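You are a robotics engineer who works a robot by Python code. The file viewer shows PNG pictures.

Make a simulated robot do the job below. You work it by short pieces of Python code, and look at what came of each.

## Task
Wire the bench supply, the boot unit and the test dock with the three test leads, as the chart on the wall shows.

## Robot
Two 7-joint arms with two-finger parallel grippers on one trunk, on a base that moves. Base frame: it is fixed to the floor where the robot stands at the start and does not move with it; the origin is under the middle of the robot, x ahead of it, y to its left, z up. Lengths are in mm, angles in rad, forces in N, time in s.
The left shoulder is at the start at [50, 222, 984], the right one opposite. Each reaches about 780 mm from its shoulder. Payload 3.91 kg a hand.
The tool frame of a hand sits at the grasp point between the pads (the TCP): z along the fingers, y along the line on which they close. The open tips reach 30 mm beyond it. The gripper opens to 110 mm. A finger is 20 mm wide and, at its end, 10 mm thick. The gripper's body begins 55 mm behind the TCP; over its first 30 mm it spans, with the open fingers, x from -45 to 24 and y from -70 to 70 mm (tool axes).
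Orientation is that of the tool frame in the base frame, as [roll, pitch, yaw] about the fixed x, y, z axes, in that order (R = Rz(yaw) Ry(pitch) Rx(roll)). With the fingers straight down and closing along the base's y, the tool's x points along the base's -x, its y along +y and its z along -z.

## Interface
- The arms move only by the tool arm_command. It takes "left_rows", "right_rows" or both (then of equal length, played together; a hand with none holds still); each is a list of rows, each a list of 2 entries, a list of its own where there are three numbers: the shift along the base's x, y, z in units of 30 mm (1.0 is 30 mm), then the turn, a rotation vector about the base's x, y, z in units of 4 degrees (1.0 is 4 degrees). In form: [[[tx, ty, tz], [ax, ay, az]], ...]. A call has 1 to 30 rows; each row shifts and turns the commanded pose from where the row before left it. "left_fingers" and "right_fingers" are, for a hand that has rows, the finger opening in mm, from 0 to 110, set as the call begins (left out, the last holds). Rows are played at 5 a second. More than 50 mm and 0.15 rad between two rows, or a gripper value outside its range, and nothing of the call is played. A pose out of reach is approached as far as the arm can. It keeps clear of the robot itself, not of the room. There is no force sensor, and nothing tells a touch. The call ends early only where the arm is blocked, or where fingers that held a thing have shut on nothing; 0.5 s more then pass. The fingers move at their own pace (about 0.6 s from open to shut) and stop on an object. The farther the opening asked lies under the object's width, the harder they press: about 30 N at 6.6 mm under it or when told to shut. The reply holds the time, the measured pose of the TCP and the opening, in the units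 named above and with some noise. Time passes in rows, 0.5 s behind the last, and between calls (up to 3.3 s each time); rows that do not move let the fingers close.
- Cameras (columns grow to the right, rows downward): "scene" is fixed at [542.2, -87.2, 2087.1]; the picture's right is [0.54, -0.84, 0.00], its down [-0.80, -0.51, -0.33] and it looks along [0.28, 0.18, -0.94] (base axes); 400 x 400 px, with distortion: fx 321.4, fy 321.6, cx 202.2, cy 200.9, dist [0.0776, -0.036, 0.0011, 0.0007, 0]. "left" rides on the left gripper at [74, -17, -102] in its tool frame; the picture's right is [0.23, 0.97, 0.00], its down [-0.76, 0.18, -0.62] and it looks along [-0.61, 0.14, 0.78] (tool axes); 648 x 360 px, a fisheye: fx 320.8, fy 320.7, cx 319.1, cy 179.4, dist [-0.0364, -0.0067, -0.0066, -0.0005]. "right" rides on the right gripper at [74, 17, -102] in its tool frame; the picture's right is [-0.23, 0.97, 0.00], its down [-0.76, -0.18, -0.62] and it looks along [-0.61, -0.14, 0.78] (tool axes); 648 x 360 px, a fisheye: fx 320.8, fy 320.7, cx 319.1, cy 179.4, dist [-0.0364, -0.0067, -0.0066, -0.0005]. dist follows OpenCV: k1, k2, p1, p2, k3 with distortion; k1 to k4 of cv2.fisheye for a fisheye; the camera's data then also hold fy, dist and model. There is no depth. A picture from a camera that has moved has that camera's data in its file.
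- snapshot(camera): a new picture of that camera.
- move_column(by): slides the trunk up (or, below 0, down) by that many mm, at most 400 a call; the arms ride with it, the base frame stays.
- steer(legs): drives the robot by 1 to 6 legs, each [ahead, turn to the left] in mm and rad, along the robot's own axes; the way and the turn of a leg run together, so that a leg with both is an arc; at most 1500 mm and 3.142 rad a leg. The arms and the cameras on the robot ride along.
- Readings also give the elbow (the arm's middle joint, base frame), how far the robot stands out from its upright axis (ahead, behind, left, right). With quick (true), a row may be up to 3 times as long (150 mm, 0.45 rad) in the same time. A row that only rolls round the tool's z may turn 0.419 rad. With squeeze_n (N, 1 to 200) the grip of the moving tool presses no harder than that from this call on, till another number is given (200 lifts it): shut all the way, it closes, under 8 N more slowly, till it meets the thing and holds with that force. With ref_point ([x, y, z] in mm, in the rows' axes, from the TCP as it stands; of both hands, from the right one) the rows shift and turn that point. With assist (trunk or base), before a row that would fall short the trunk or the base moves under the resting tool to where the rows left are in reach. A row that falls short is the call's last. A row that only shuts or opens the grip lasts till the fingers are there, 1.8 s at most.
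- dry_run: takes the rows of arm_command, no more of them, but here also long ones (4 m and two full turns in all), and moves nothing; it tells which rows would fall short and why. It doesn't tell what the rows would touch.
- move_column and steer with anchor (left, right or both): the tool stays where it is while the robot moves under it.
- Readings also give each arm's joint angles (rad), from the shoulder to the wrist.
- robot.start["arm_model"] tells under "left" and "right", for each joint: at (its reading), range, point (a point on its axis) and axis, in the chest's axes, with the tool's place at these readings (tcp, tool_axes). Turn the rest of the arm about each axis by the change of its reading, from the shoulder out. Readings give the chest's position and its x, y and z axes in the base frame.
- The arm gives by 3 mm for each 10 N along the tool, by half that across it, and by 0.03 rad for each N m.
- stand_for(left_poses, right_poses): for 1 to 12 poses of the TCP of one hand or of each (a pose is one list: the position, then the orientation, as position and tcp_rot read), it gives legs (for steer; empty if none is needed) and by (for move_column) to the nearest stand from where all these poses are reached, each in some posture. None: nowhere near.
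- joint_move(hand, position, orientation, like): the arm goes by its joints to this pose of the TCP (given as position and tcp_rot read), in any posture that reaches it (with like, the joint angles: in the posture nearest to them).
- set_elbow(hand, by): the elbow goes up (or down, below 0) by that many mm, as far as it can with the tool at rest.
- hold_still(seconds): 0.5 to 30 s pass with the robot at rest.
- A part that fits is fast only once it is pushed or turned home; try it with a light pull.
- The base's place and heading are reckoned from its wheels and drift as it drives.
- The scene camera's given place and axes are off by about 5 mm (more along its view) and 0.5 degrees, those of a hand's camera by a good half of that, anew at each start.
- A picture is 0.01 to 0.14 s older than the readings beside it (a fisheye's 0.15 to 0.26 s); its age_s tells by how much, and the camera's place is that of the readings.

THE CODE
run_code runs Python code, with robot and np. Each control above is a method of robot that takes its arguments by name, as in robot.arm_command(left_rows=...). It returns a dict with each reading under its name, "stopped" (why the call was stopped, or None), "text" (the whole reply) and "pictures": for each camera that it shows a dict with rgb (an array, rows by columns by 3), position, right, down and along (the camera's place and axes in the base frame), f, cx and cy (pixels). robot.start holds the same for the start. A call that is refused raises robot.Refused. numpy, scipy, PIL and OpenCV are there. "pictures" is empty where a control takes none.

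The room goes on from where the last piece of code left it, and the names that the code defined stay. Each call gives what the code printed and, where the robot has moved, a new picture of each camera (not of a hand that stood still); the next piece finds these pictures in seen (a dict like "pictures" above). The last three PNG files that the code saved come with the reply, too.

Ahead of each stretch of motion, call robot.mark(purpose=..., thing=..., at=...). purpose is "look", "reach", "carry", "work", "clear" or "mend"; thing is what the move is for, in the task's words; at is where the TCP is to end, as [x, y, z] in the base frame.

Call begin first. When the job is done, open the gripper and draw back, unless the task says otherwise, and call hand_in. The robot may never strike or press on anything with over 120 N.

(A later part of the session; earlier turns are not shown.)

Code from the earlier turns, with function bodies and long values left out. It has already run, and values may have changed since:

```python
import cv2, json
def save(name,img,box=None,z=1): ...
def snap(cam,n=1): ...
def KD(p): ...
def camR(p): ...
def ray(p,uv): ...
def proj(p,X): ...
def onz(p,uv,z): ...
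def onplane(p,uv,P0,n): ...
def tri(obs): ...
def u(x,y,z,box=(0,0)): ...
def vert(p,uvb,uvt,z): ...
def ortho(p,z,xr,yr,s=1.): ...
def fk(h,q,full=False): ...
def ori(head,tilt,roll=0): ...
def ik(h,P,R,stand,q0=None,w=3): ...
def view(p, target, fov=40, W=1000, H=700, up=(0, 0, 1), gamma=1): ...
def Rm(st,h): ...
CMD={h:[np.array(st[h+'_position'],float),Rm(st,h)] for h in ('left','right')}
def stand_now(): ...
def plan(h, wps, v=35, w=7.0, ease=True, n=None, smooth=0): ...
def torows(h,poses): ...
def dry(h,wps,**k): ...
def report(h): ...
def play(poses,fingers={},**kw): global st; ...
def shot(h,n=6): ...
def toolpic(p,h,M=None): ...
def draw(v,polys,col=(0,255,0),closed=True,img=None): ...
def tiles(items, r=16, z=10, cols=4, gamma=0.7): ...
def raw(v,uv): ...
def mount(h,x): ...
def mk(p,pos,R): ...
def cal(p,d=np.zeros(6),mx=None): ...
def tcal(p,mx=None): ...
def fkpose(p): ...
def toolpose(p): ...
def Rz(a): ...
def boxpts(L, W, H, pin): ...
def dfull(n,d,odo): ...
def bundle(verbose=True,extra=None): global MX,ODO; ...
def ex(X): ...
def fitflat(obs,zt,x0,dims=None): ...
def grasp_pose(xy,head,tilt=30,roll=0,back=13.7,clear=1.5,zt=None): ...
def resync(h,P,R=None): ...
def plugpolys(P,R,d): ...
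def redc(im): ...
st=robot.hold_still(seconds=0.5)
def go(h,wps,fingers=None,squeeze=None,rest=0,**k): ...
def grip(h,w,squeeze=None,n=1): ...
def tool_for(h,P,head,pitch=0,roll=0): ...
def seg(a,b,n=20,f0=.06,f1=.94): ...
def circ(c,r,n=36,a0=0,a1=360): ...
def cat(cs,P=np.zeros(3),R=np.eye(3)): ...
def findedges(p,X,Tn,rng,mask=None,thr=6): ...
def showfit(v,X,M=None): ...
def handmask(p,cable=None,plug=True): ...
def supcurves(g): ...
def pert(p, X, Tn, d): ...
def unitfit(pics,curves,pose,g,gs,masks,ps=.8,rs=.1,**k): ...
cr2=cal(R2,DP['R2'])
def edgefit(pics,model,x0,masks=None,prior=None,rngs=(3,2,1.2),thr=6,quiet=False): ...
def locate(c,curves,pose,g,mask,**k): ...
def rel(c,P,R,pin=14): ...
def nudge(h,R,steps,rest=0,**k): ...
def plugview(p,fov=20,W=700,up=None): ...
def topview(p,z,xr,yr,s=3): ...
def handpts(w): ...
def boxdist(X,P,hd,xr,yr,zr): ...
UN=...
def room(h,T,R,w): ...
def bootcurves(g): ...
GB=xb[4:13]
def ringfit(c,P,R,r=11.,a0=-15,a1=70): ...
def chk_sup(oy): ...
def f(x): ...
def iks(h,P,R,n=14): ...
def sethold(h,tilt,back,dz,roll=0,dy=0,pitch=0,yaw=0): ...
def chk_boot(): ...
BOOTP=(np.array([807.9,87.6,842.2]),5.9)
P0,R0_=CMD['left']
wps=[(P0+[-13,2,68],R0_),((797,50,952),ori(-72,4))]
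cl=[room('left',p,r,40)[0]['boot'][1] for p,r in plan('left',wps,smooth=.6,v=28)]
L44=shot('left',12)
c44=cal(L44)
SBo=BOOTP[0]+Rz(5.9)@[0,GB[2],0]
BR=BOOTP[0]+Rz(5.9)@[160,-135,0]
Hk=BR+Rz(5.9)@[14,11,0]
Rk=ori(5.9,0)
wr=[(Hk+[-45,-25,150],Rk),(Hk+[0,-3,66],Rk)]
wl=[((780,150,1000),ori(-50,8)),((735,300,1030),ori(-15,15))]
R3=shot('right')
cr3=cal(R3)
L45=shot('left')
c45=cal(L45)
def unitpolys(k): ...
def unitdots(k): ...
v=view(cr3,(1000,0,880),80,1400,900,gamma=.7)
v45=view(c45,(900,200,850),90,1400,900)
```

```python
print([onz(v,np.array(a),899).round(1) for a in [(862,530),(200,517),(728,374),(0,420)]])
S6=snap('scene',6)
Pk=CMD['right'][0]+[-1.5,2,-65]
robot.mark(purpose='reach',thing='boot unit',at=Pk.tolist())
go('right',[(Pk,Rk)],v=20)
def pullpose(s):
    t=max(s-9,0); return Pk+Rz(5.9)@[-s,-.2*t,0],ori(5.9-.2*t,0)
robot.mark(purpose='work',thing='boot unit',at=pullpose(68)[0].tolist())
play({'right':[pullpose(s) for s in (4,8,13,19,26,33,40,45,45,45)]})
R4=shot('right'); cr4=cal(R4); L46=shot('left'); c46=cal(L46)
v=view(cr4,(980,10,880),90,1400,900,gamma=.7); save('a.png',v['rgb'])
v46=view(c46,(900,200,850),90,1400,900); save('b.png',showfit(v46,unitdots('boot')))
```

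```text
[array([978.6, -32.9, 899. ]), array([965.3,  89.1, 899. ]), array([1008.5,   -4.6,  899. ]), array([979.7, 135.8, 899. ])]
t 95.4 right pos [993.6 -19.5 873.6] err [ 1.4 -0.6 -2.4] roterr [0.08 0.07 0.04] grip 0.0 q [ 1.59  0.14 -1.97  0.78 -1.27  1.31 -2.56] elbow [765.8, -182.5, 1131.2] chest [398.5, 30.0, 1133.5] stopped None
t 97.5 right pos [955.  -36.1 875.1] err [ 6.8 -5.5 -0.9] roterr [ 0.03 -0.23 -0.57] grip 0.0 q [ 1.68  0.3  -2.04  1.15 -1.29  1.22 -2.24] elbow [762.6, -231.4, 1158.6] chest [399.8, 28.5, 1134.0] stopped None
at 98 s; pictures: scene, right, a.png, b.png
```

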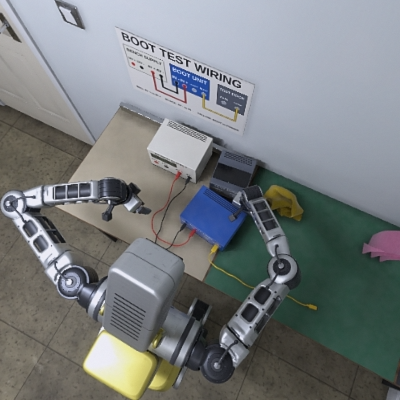

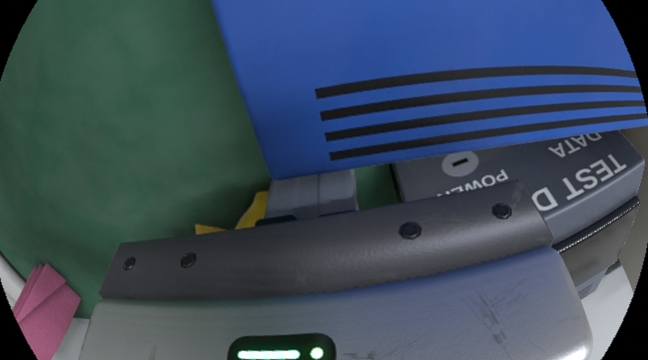

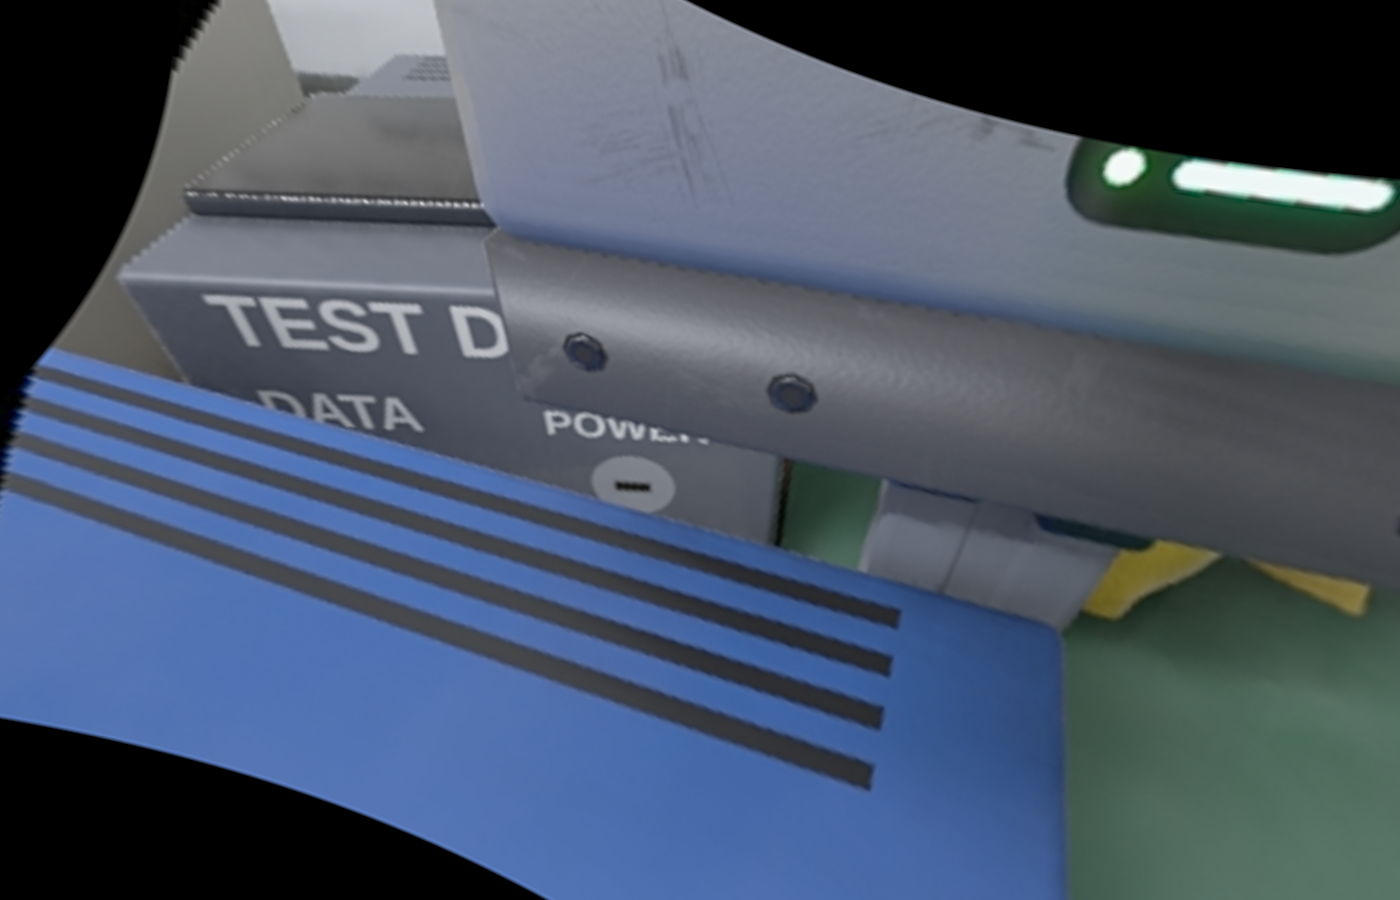

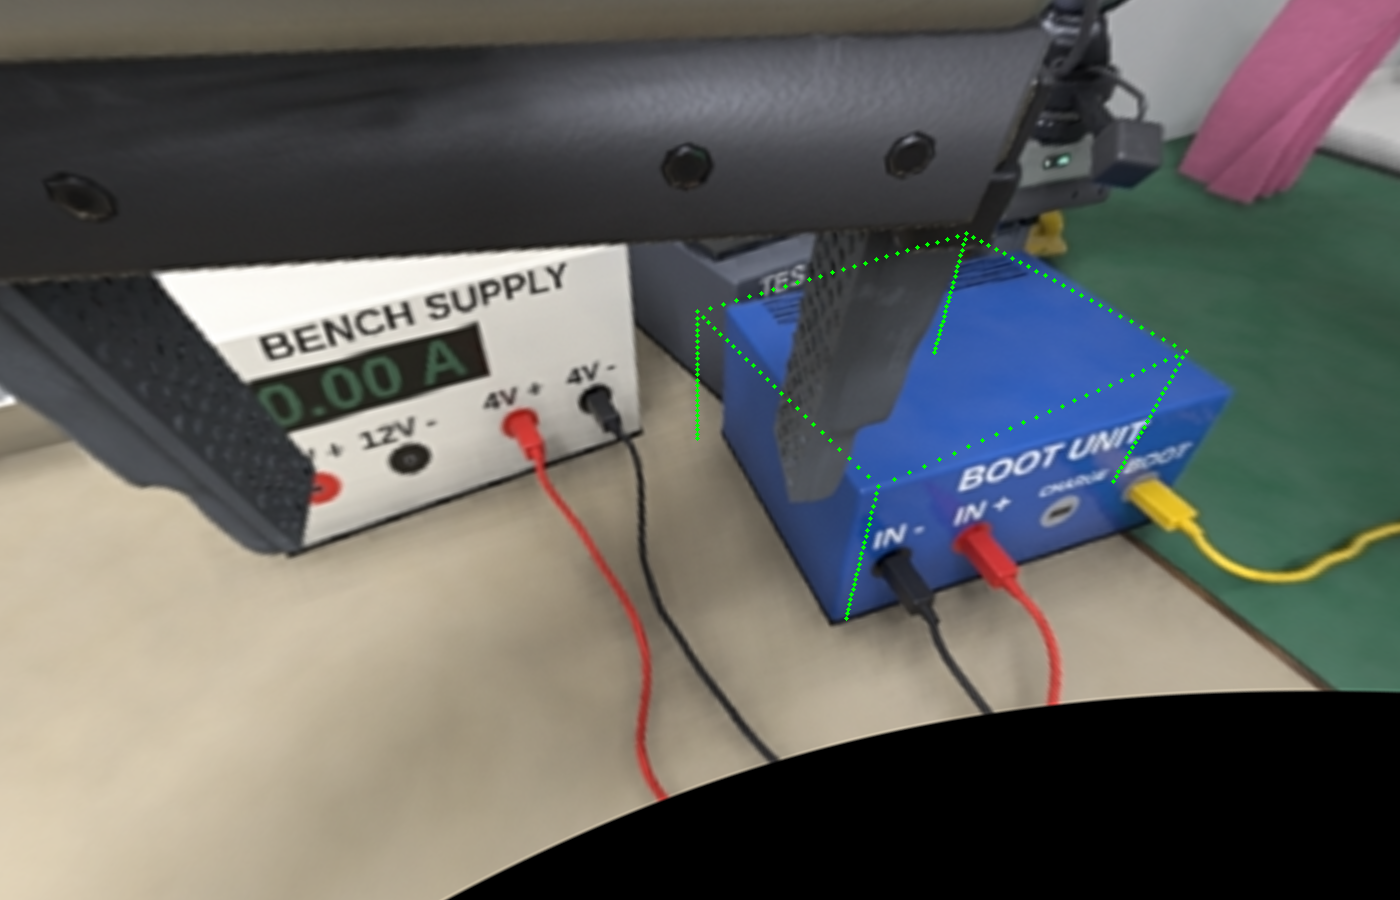

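```python
B0=(np.array([807.3,88.6,802.]),5.25); DEP=158
def bootfrom(v,corner,backpt):
    C=onz(v,np.array(corner),899);Bk=onz(v,np.array(backpt),899); d=Bk-C; hd=np.degrees(np.arctan2(-d[0],d[1]))
    P=C-Rz(hd)@[DEP,-135.5,0]; P[2]=802; return P,hd
def bootmove(P,hd):
    for n,o in [('centre',(DEP/2,-31,0)),('front mid',(0,-31,0)),('back mid',(DEP,-31,0))]:
        d=P+Rz(hd)@o-B0[0]-Rz(B0[1])@o; print(n,d[:2].round(1),round(np.linalg.norm(d),1))
    n=Rz(hd)@[1,0,0]; print('turn',round(hd-B0[1],1),'gap on axis',round(((PW-P)@n-DEP)/np.cos(np.radians(HD-hd)),1))
HD=11.5; DF=np.array([1008.6,-3.5,899.])
PW=onplane(v,np.array([633,485.5]),DF,Rz(HD)@[1,0,0]); print('POWER',PW)
Pb,hb=bootfrom(v,(1064,625),(200,388)); print(Pb,hb); bootmove(Pb,hb)
print([onz(v46,np.array(a),z).round(1) for a,z in [((832,625),802),((722,437),802),((1235,391),899)]],Pb+Rz(hb)@[0,73,0],Pb+Rz(hb)@[DEP,73,0],Pb+Rz(hb)@[0,-135,0])
vz=view(cr4,PW,14,900,600,gamma=.7); save('a.png',vz['rgb'])
save('b.png',view(cr2,(790,-470,806),10,900,600)['rgb'])
```

```text
POWER [1000.823   34.725  840.074]
[793.731  94.868 802.   ] -3.420829188038052
centre [-18.1  -5.7] 19.0
front mid [-18.3   6.2] 19.3
back mid [-17.9 -17.7] 25.1
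turn -8.7 gap on axis 54.1
[array([799.3, 169. , 802. ]), array([954.5, 161. , 802. ]), array([787.4, -39.2, 899. ])] [798.087 167.738 802.   ] [955.805 158.31  802.   ] [785.675 -39.891 802.   ]
at 98 s; pictures: a.png, b.png
```

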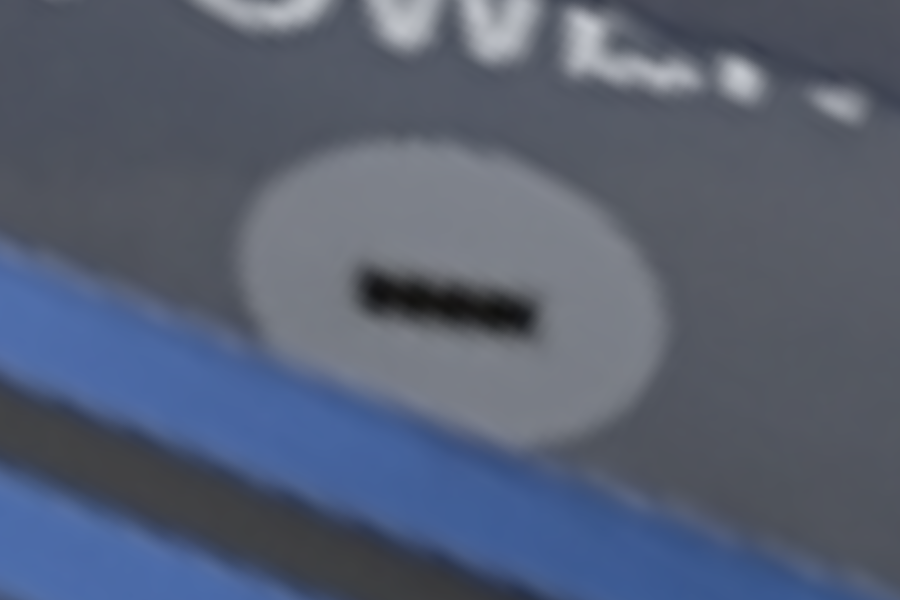

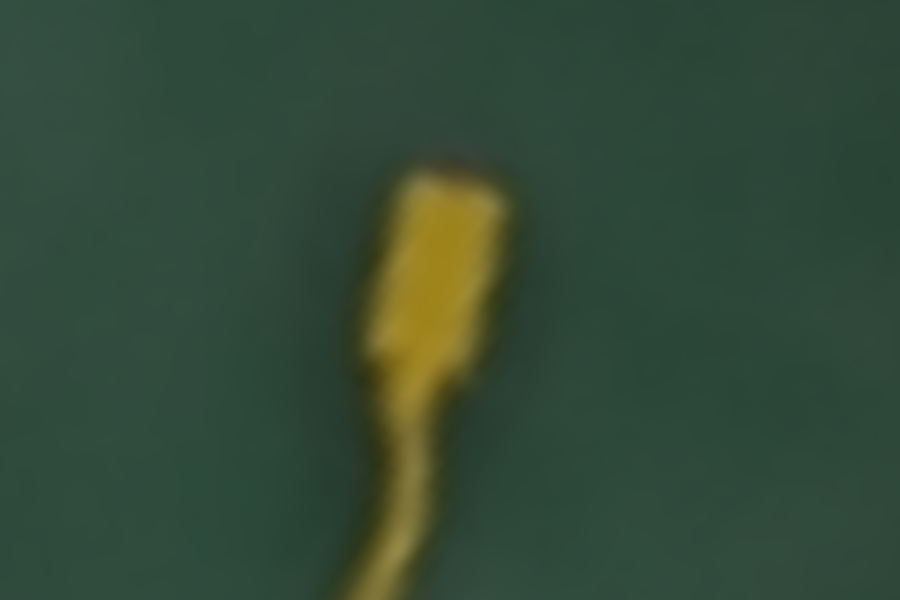

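```python
P1=CMD['right'][0].copy()
play({'right':[(P1+np.array([-s,-.12*s,0]),ori(-1.3-8.7*s/34,0)) for s in (4,11,18,25,31,34,34,34)]})
R5=shot('right'); cr5=cal(R5); L47=shot('left'); c47=cal(L47)
v=view(cr5,(960,0,880),95,1400,900,gamma=.7); save('a.png',draw(v,[[PW]]))
v47=view(c47,(880,170,850),90,1400,900); save('b.png',v47['rgb'])
```

```text
t 99.2 right pos [922.6 -41.9 875. ] err [ 8.4 -7.2 -1. ] roterr [ 0.18 -0.15 -0.63] grip 0.0 q [ 1.73  0.37 -2.07  1.35 -1.32  1.18 -1.97] elbow [757.7, -252.9, 1171.3] chest [399.8, 28.3, 1134.0] stopped None
at 99 s; pictures: scene, right, a.png, b.png
```

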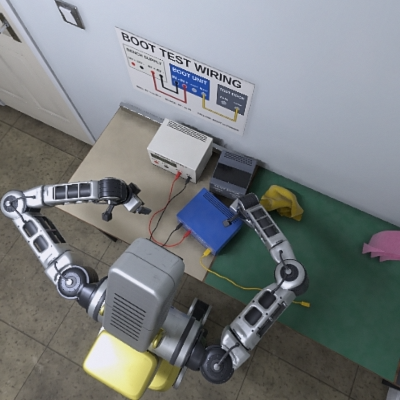

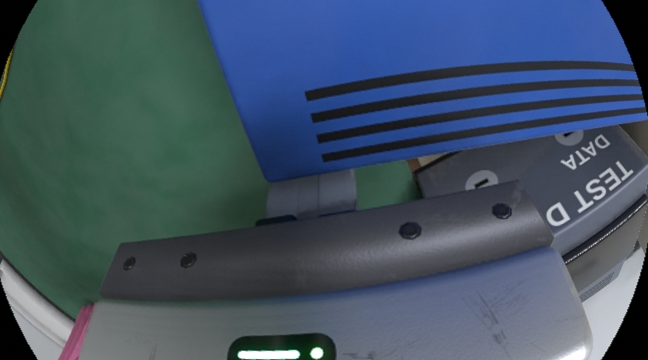

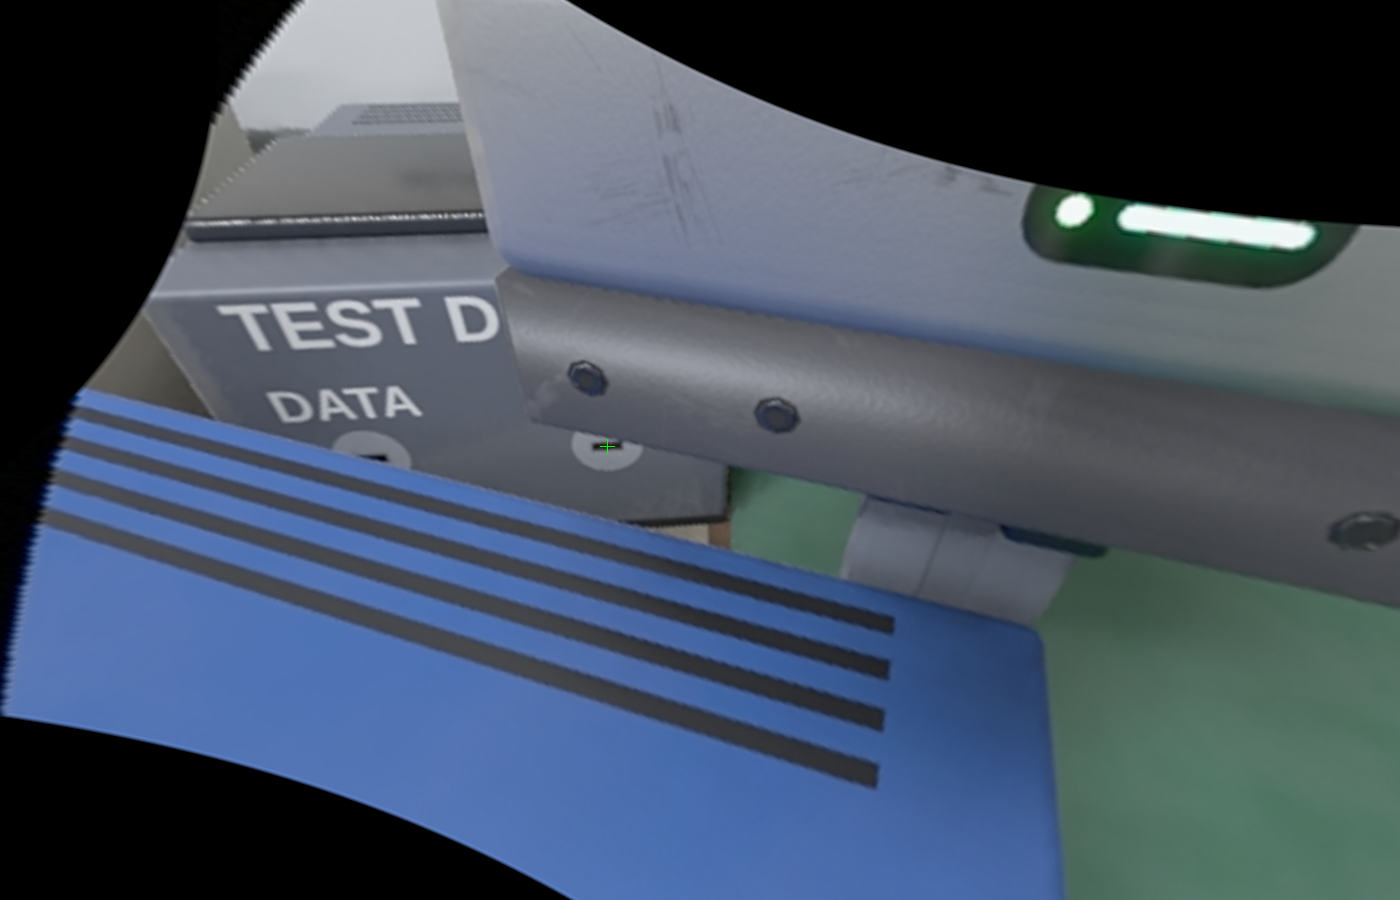

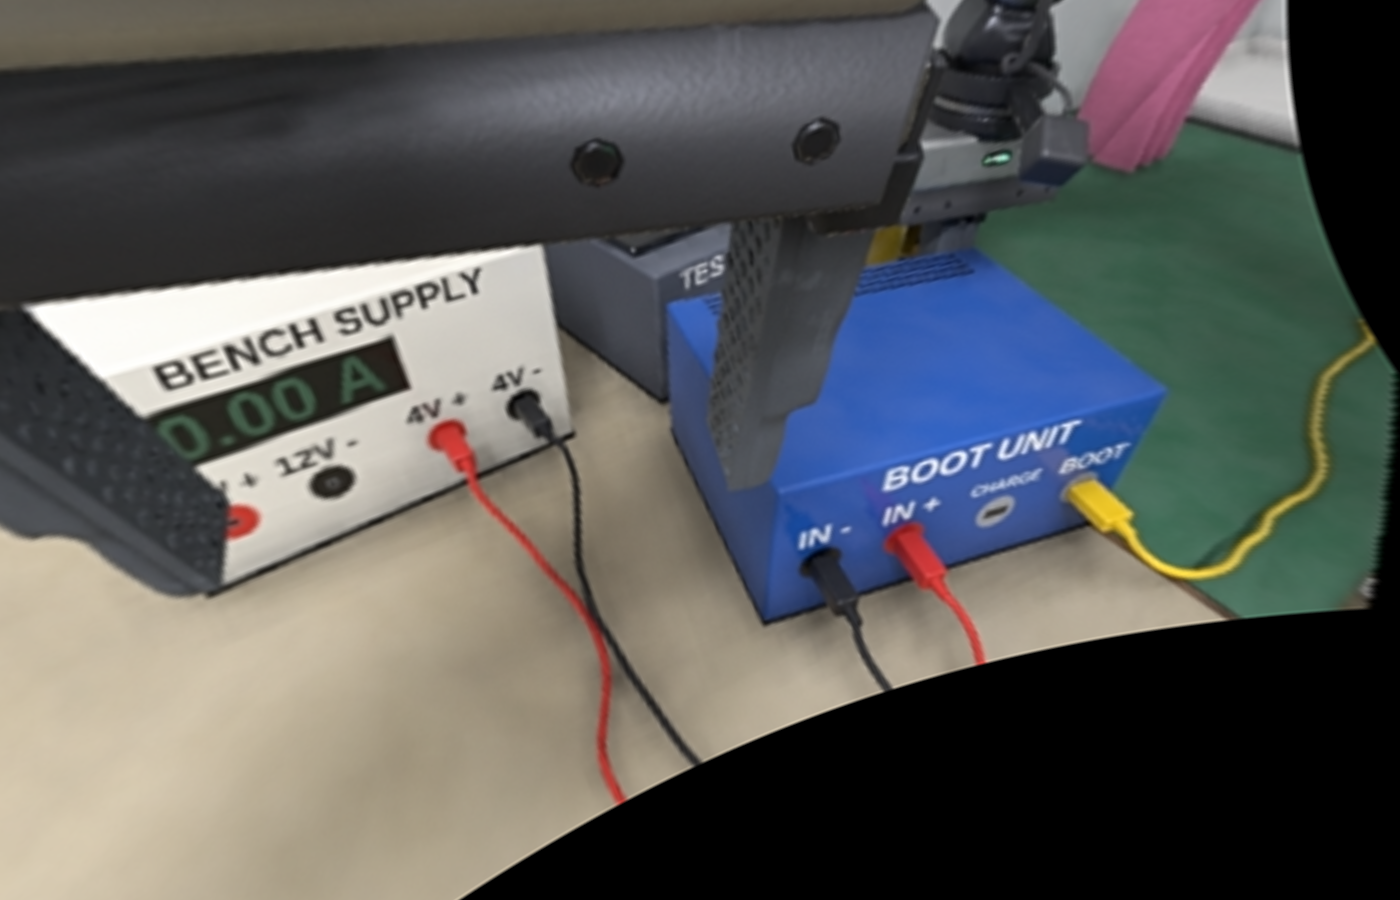

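```python
Pb,hb=bootfrom(v,(1043,628),(200,415)); print(Pb,hb); bootmove(Pb,hb)
print([onz(v47,np.array(a),z).round(1) for a,z in [((763,625),802),((670,432),802),((1168,389),899)]],Pb+Rz(hb)@[0,73,0],Pb+Rz(hb)@[DEP,73,0],Pb+Rz(hb)@[0,-135,0])
UN['boot']=(Pb,hb,(0,DEP),(-135.5,73),(0,97))
PW=np.array([1000.5,34.7,842.])
for tl in (4,8,12):
    sethold('right',tl,14.5,1.5)
    print(tl,room('right',*tool_for('right',PW+Rz(HD)@[-16,0,0],HD),17),room('right',*tool_for('right',PW,HD),27))
path=[Pb+Rz(hb)@np.array(a) for a in [(-35,-106,40),(-50,-125,15),(-30,-150,2),(DEP,-150,2)]]+[PW+Rz(HD)@np.array(a) for a in [(-60,-25,-25),(-35,0,0)]]
print('needed',sum(np.linalg.norm(a-b) for a,b in zip(path,path[1:])))
S7=snap('scene',6); save('a.png',topview(S7,808,(560,1200),(-520,420),1.6))
vy2=view(cr2,(790,-470,806),10,900,600); print([onz(vy2,np.array(a),810).round(1) for a in [(408,168),(512,198),(362,345),(470,378)]])
```

```text
[780.232 108.873 802.   ] -11.162553912784881
centre [-37.1  -1.8] 37.1
front mid [-35.9  20.7] 41.5
back mid [-38.2 -24.3] 45.3
turn -16.4 gap on axis 78.9
[array([795. , 182.2, 802. ]), array([949.9, 152.5, 802. ]), array([757.1, -24.1, 899. ])] [794.364 180.492 802.   ] [949.375 149.904 802.   ] [754.097 -23.573 802.   ]
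4 ({'boot': [22.6, 22.2, 52.6], 'sup': [119.9, 155.8, 185.0], 'dock': [26.9, 21.5, 122.5], 'pad': [24.9, 43.5, 136.5]}, 'lowest', 37.8) ({'boot': [24.8, 35.1, 52.6], 'sup': [118.4, 147.9, 176.1], 'dock': [25.7, 5.4, 110.6], 'pad': [20.4, 27.4, 123.1]}, 'lowest', 37.8)
8 ({'boot': [20.4, 18.6, 45.6], 'sup': [120.5, 156.2, 189.8], 'dock': [29.4, 21.5, 127.1], 'pad': [30.7, 43.5, 142.4]}, 'lowest', 37.1) ({'boot': [20.9, 30.8, 45.6], 'sup': [119.0, 148.2, 180.3], 'dock': [27.2, 5.5, 114.4], 'pad': [23.4, 27.5, 128.4]}, 'lowest', 37.1)
12 ({'boot': [17.7, 14.2, 38.0], 'sup': [121.3, 156.7, 194.6], 'dock': [32.4, 21.6, 131.8], 'pad': [36.6, 43.6, 148.1]}, 'lowest', 36.4) ({'boot': [17.7, 26.3, 38.0], 'sup': [119.6, 148.4, 184.6], 'dock': [29.0, 5.6, 118.3], 'pad': [27.2, 27.6, 133.6]}, 'lowest', 36.4)
needed 380.1078555994163
[array([ 800. , -485.8,  810. ]), array([ 785.7, -484.8,  810. ]), array([ 798.3, -457.9,  810. ]), array([ 783.8, -456.8,  810. ])]
at 99 s; pictures: a.png
```

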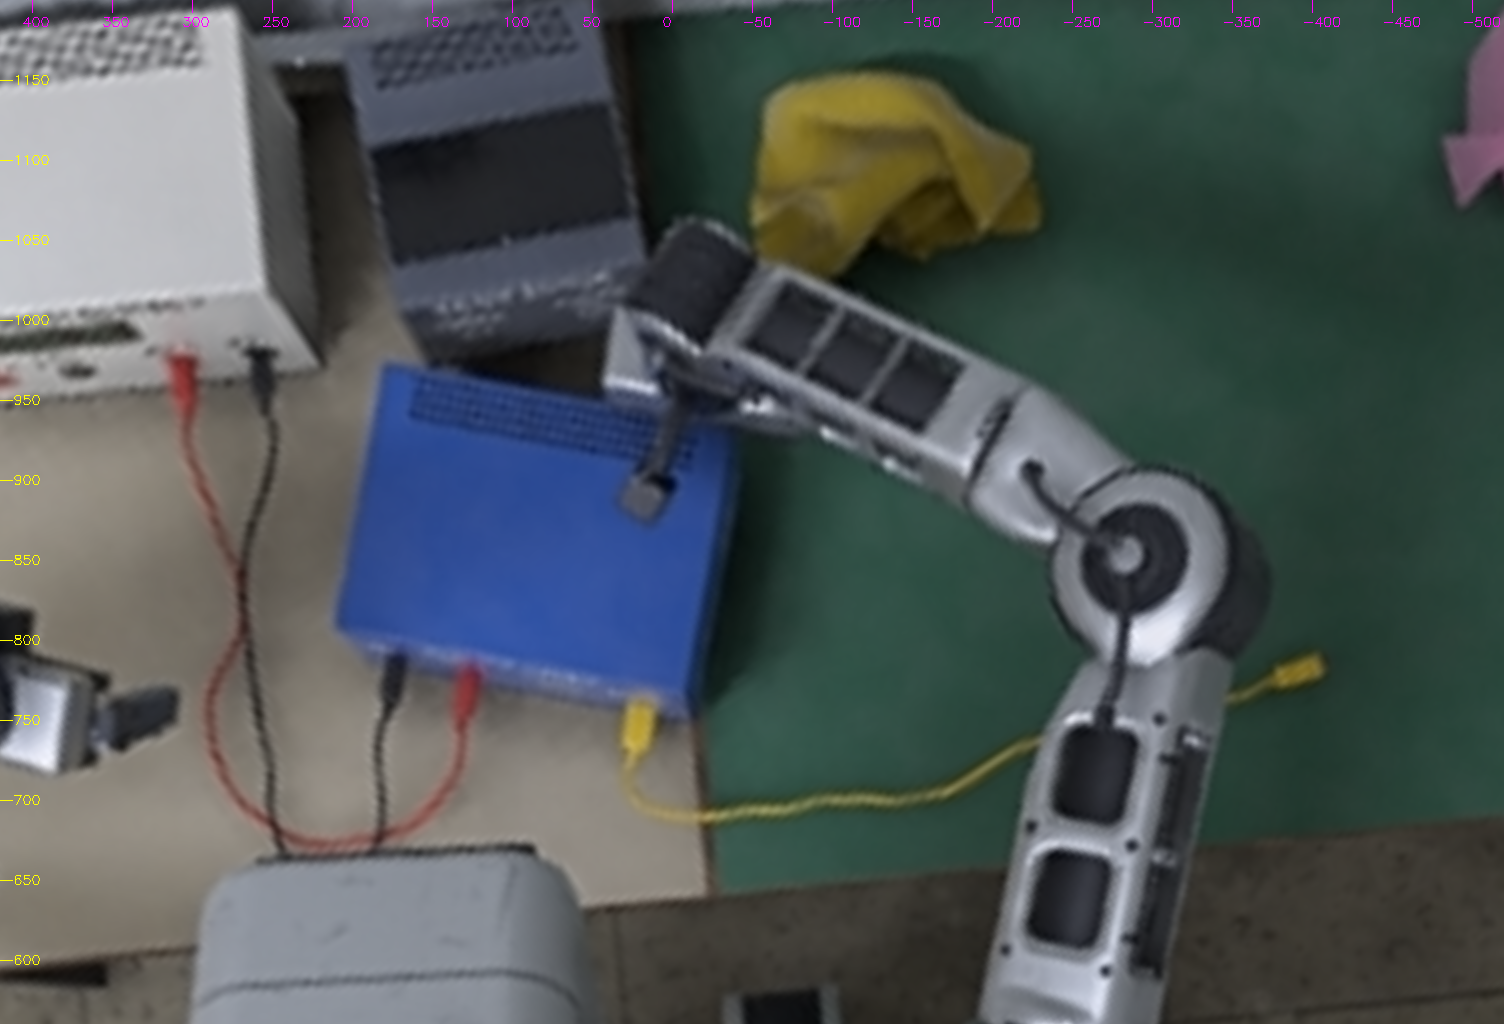

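```python
T,R=grasp_pose((788,-414),-72,7,0,back=14.5,clear=1.0)
P1=CMD['right'][0].copy()
w0=(np.array([930,-52,877.]),CMD['right'][1])
wps=[((925,-110,893),ori(-18,2)),((850,-290,898),ori(-52,6)),(T+[-1,3,28],R)]
dry('right',[w0]+wps+[(T,R)])
robot.mark(purpose='clear',thing='boot unit',at=w0[0].tolist())
robot.mark(purpose='reach',thing='yellow test lead',at=T.tolist())
ps=plan('right',[w0],n=1); keep=CMD['right']; CMD['right']=list(w0); ps+=plan('right',wps,smooth=1,v=32); CMD['right']=keep
print([room('right',p,r,27)[0]['boot'][1] for p,r in ps])
play({'right':ps+[ps[-1]]*2},{'right':27})
R6=shot('right'); cr6=cal(R6); print(cr6['TP']-CMD['right'][0])
DC=(26,14,8,7)
v=view(cr6,(784,-401,806),26,1000,1000,gamma=.85); save('a.png',draw(v,plugpolys(np.array([788,-414,806]),Rz(-72),DC)))
```

```text
every row is in reach
[9.5, 11.7, 17.0, 38.0, 64.3, 92.1, 120.7, 149.9, 179.4, 208.3, 235.9, 262.4, 288.8, 315.5, 329.0]
t 102.7 right pos [ 781.9 -393.7  860.6] err [ 0.5  0.  -1.4] roterr [ 0.13  0.2  -0.07] grip 27.0 q [ 1.8   1.54 -2.1   1.92 -1.79  1.31 -1.38] elbow [522.5, -481.5, 1131.2] chest [398.6, 29.6, 1136.1] stopped None
[ 0.189 -0.87  -0.23 ]
at 103 s; pictures: scene, right, a.png
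```

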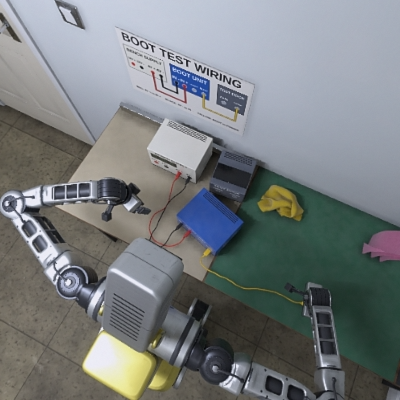

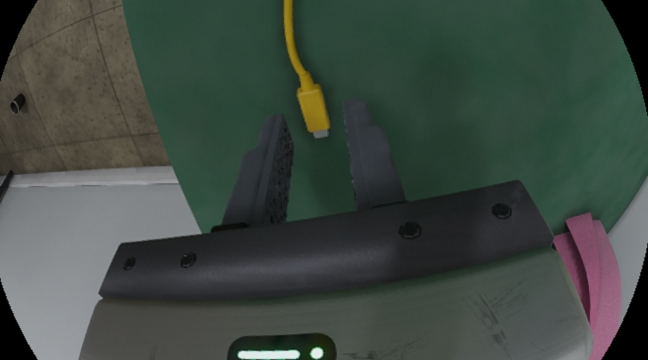

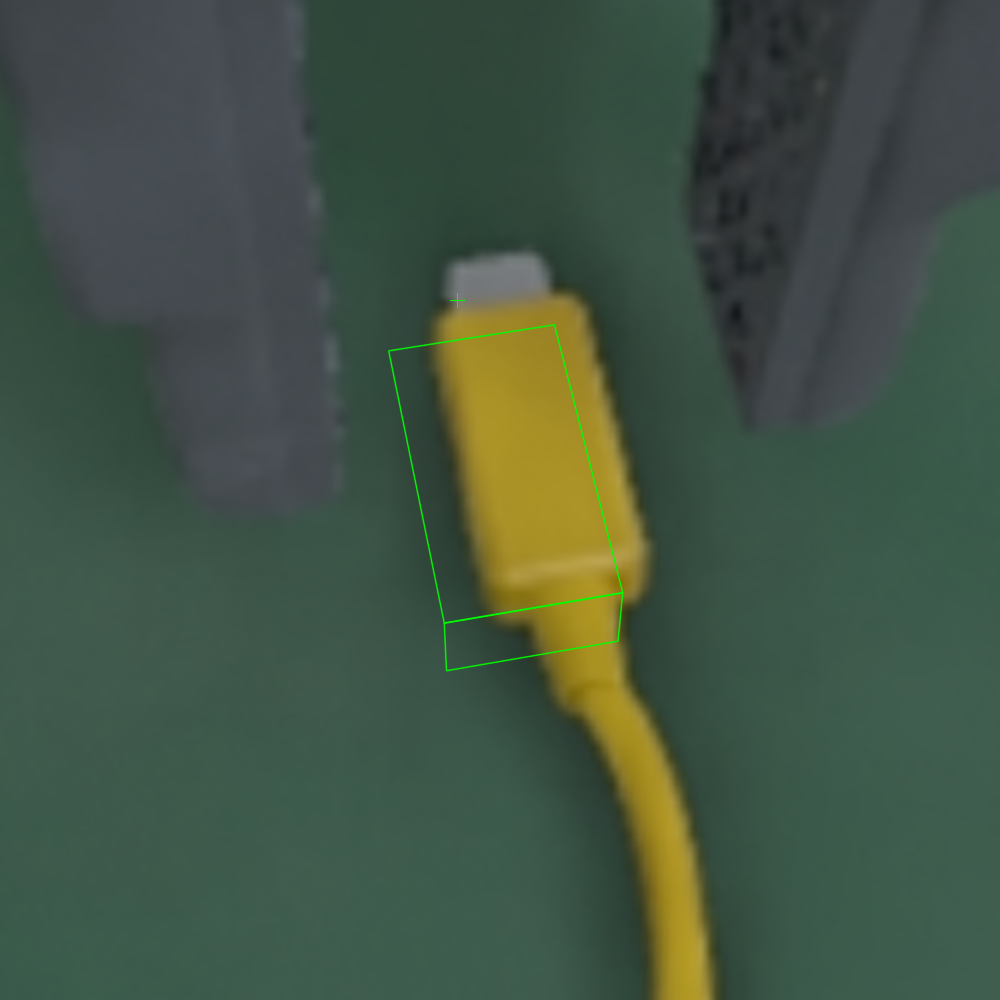

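```python
pk6={k:raw(v,a) for k,a in dict(TFL=(431,315),TFR=(579,292),TBL=(487,580),TBR=(646,553),pin=(494,256),BBL=(492,627),BBR=(644,599)).items()}
x=fitflat([(cr6,k,a) for k,a in pk6.items()],801.5,[786,-418,-72]); XC=x
T,R=grasp_pose(x[:2],x[2],7,0,back=14.0,clear=-.7,zt=801.5)
resync('right',cr6['TP'],cr6['TR'])
print(T-CMD['right'][0])
go('right',[(T+[0,0,10],R),(T,R)],v=11,rest=2)
R7=shot('right'); cr7=cal(R7); print(cr7['TP']-CMD['right'][0],cr7['TP'])
v=view(cr7,(784,-404,806),24,1000,1000,gamma=.7); save('a.png',draw(v,plugpolys(np.r_[x[:2],801.5+x[5]/2],Rz(x[2]),x[3:7])))
```

```text
fit [ 785.573 -418.618  -72.398   26.089   12.693    7.495    7.961] res [-0.3  0.1 -0.2  0.  -0.3  0.  -0.3 -0.1  0.6 -0.2  0.4  0.2  0.2 -0.2]
[ -1.344  -7.185 -29.97 ]
t 104.1 right pos [ 780.2 -400.3  833.2] err [-0.   1.5  1.4] roterr [-0.36 -0.15  0.  ] grip 27.3 q [ 1.74  1.52 -2.14  1.88 -1.83  1.21 -1.36] elbow [525.6, -478.6, 1129.3] chest [398.1, 29.7, 1136.2] stopped None
[0.081 0.655 1.97 ] [ 780.315 -401.133  833.765]
at 104 s; pictures: scene, right, a.png
```

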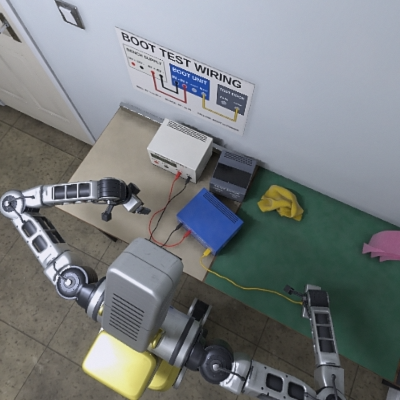

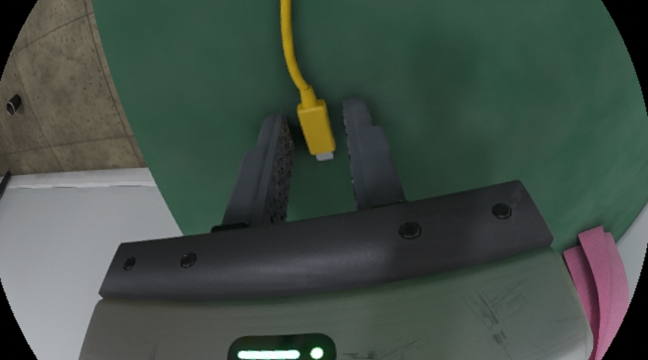

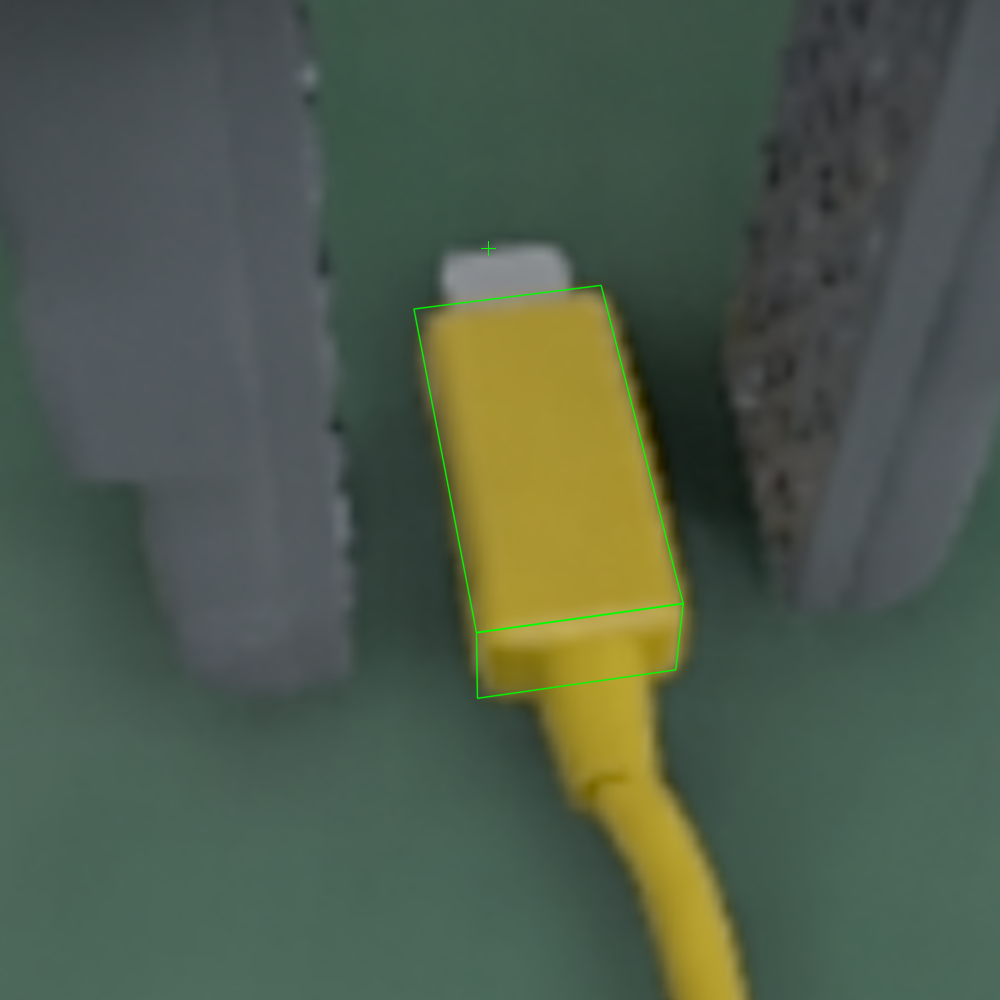

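```python
play({'right':[(CMD['right'][0]+[0,0,1.2],CMD['right'][1])]*3},{'right':0})
R8=shot('right'); cr8=cal(R8); print(cr8['TP']-CMD['right'][0],cr8['TP'])
DB=DC=(26.5,13.2,7.6,7.5)
sethold('right',7,14.0,2.3)
save('a.png',plugview(R8,22,1000))
n=Rz(HD)@[1,0,0]
v5=view(cr5,(960,0,880),95,1400,900,gamma=.7); v4r=view(cr4,(980,10,880),90,1400,900,gamma=.7)
o=onplane(v5,np.array([607,446]),DF,n)
for k,a in dict(data=(372,459),br=(727,513),bb=(727,522),tl=(146,297),l=(213,418)).items(): print(k,Rz(HD).T@(onplane(v5,np.array(a),DF,n)-o))
def dockcurves(g):
    yd,r,zb,yr,yl,zt=g
    return [circ((0,0,0),r),circ((0,yd,0),r),seg((0,yr,zb),(0,yl,zb),50,.02,.98),seg((0,yr,zb-4),(0,yl,zb-4),50,.02,.98),seg((0,yr,zb),(0,yr,zt),24),seg((0,yl,zb),(0,yl,zt),24),seg((0,yr,zt),(0,yl,zt),40)]
def bootmask(c,Pb,hb):
    m=np.zeros((360,648),np.uint8); yy,xx=np.mgrid[:360,:648]
    ok=np.hypot(xx-324,yy-180)<335
    X=onz(c,np.c_[xx[ok],yy[ok]].astype(float),899.5); q=(X-Pb)@Rz(hb); d=ray(c,np.c_[xx[ok],yy[ok]].astype(float))
    m[ok]=(q[:,0]>-2)&(q[:,0]<DEP+1.5)&(q[:,1]>-137)&(q[:,1]<75)&(d[:,2]<0)
    return cv2.dilate(m,np.ones((3,3),np.uint8))>0
mk3=handmask(R3,plug=False)|bootmask(cr3,np.r_[807.9,86.6,802],5.9); mk4=handmask(R4,plug=False)|bootmask(cr4,np.r_[793.7,94.9,802],-3.42); mk5=handmask(R5,plug=False)|bootmask(cr5,Pb,hb)
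xd,M,mod=unitfit([cr5,cr4,cr3],dockcurves,np.r_[o,HD],[72,11.1,-37.26,-38.5,110,55.5],[3,.1,.3,3,3,2],[mk5,mk4,mk3],rngs=(3,2,1.2),rs=.2,thr=3)
save('b.png',showfit(v5,mod(xd,0)[0],M[0])); save('c.png',showfit(v4r,mod(xd,1)[0],M[1]))
```

```text
t 104.9 right pos [ 780.9 -401.   832.5] err [ 0.7  0.8 -0.5] roterr [-0.36 -0.15  0.  ] grip 11.9 q [ 1.74  1.52 -2.14  1.88 -1.83  1.21 -1.36] elbow [523.7, -480.0, 1130.9] chest [398.5, 29.6, 1136.1] stopped None
[ 0.216 -0.41   0.346] [ 780.45  -402.198  833.341]
data [ 0.    72.964  0.234]
br [ -0.    -39.64  -36.219]
bb [  0.    -39.786 -41.23 ]
tl [  0.    107.304  58.603]
l [  0.    110.819  19.752]
x [1001.14   34.84  840.75   11.24   72.54   11.22  -37.22  -39.6   110.92   54.6     0.06   -0.32    0.54   -0.03   -0.05   -0.01   -0.18   -0.33
    1.03    0.12   -0.07    0.13    0.12    0.65   -1.57   -0.07   -0.13   -0.16] 
sd [0.88 0.58 1.14 0.16 0.5  0.07 0.23 0.28 0.81 0.34 0.56 0.52 0.55 0.14 0.16 0.15 0.54 0.5  0.55 0.15 0.18 0.15 0.56 0.5  0.6  0.13 0.15 0.15] n [59, 48, 77] med res 0.1
at 105 s; pictures: scene, right, a.png, b.png, c.png
```

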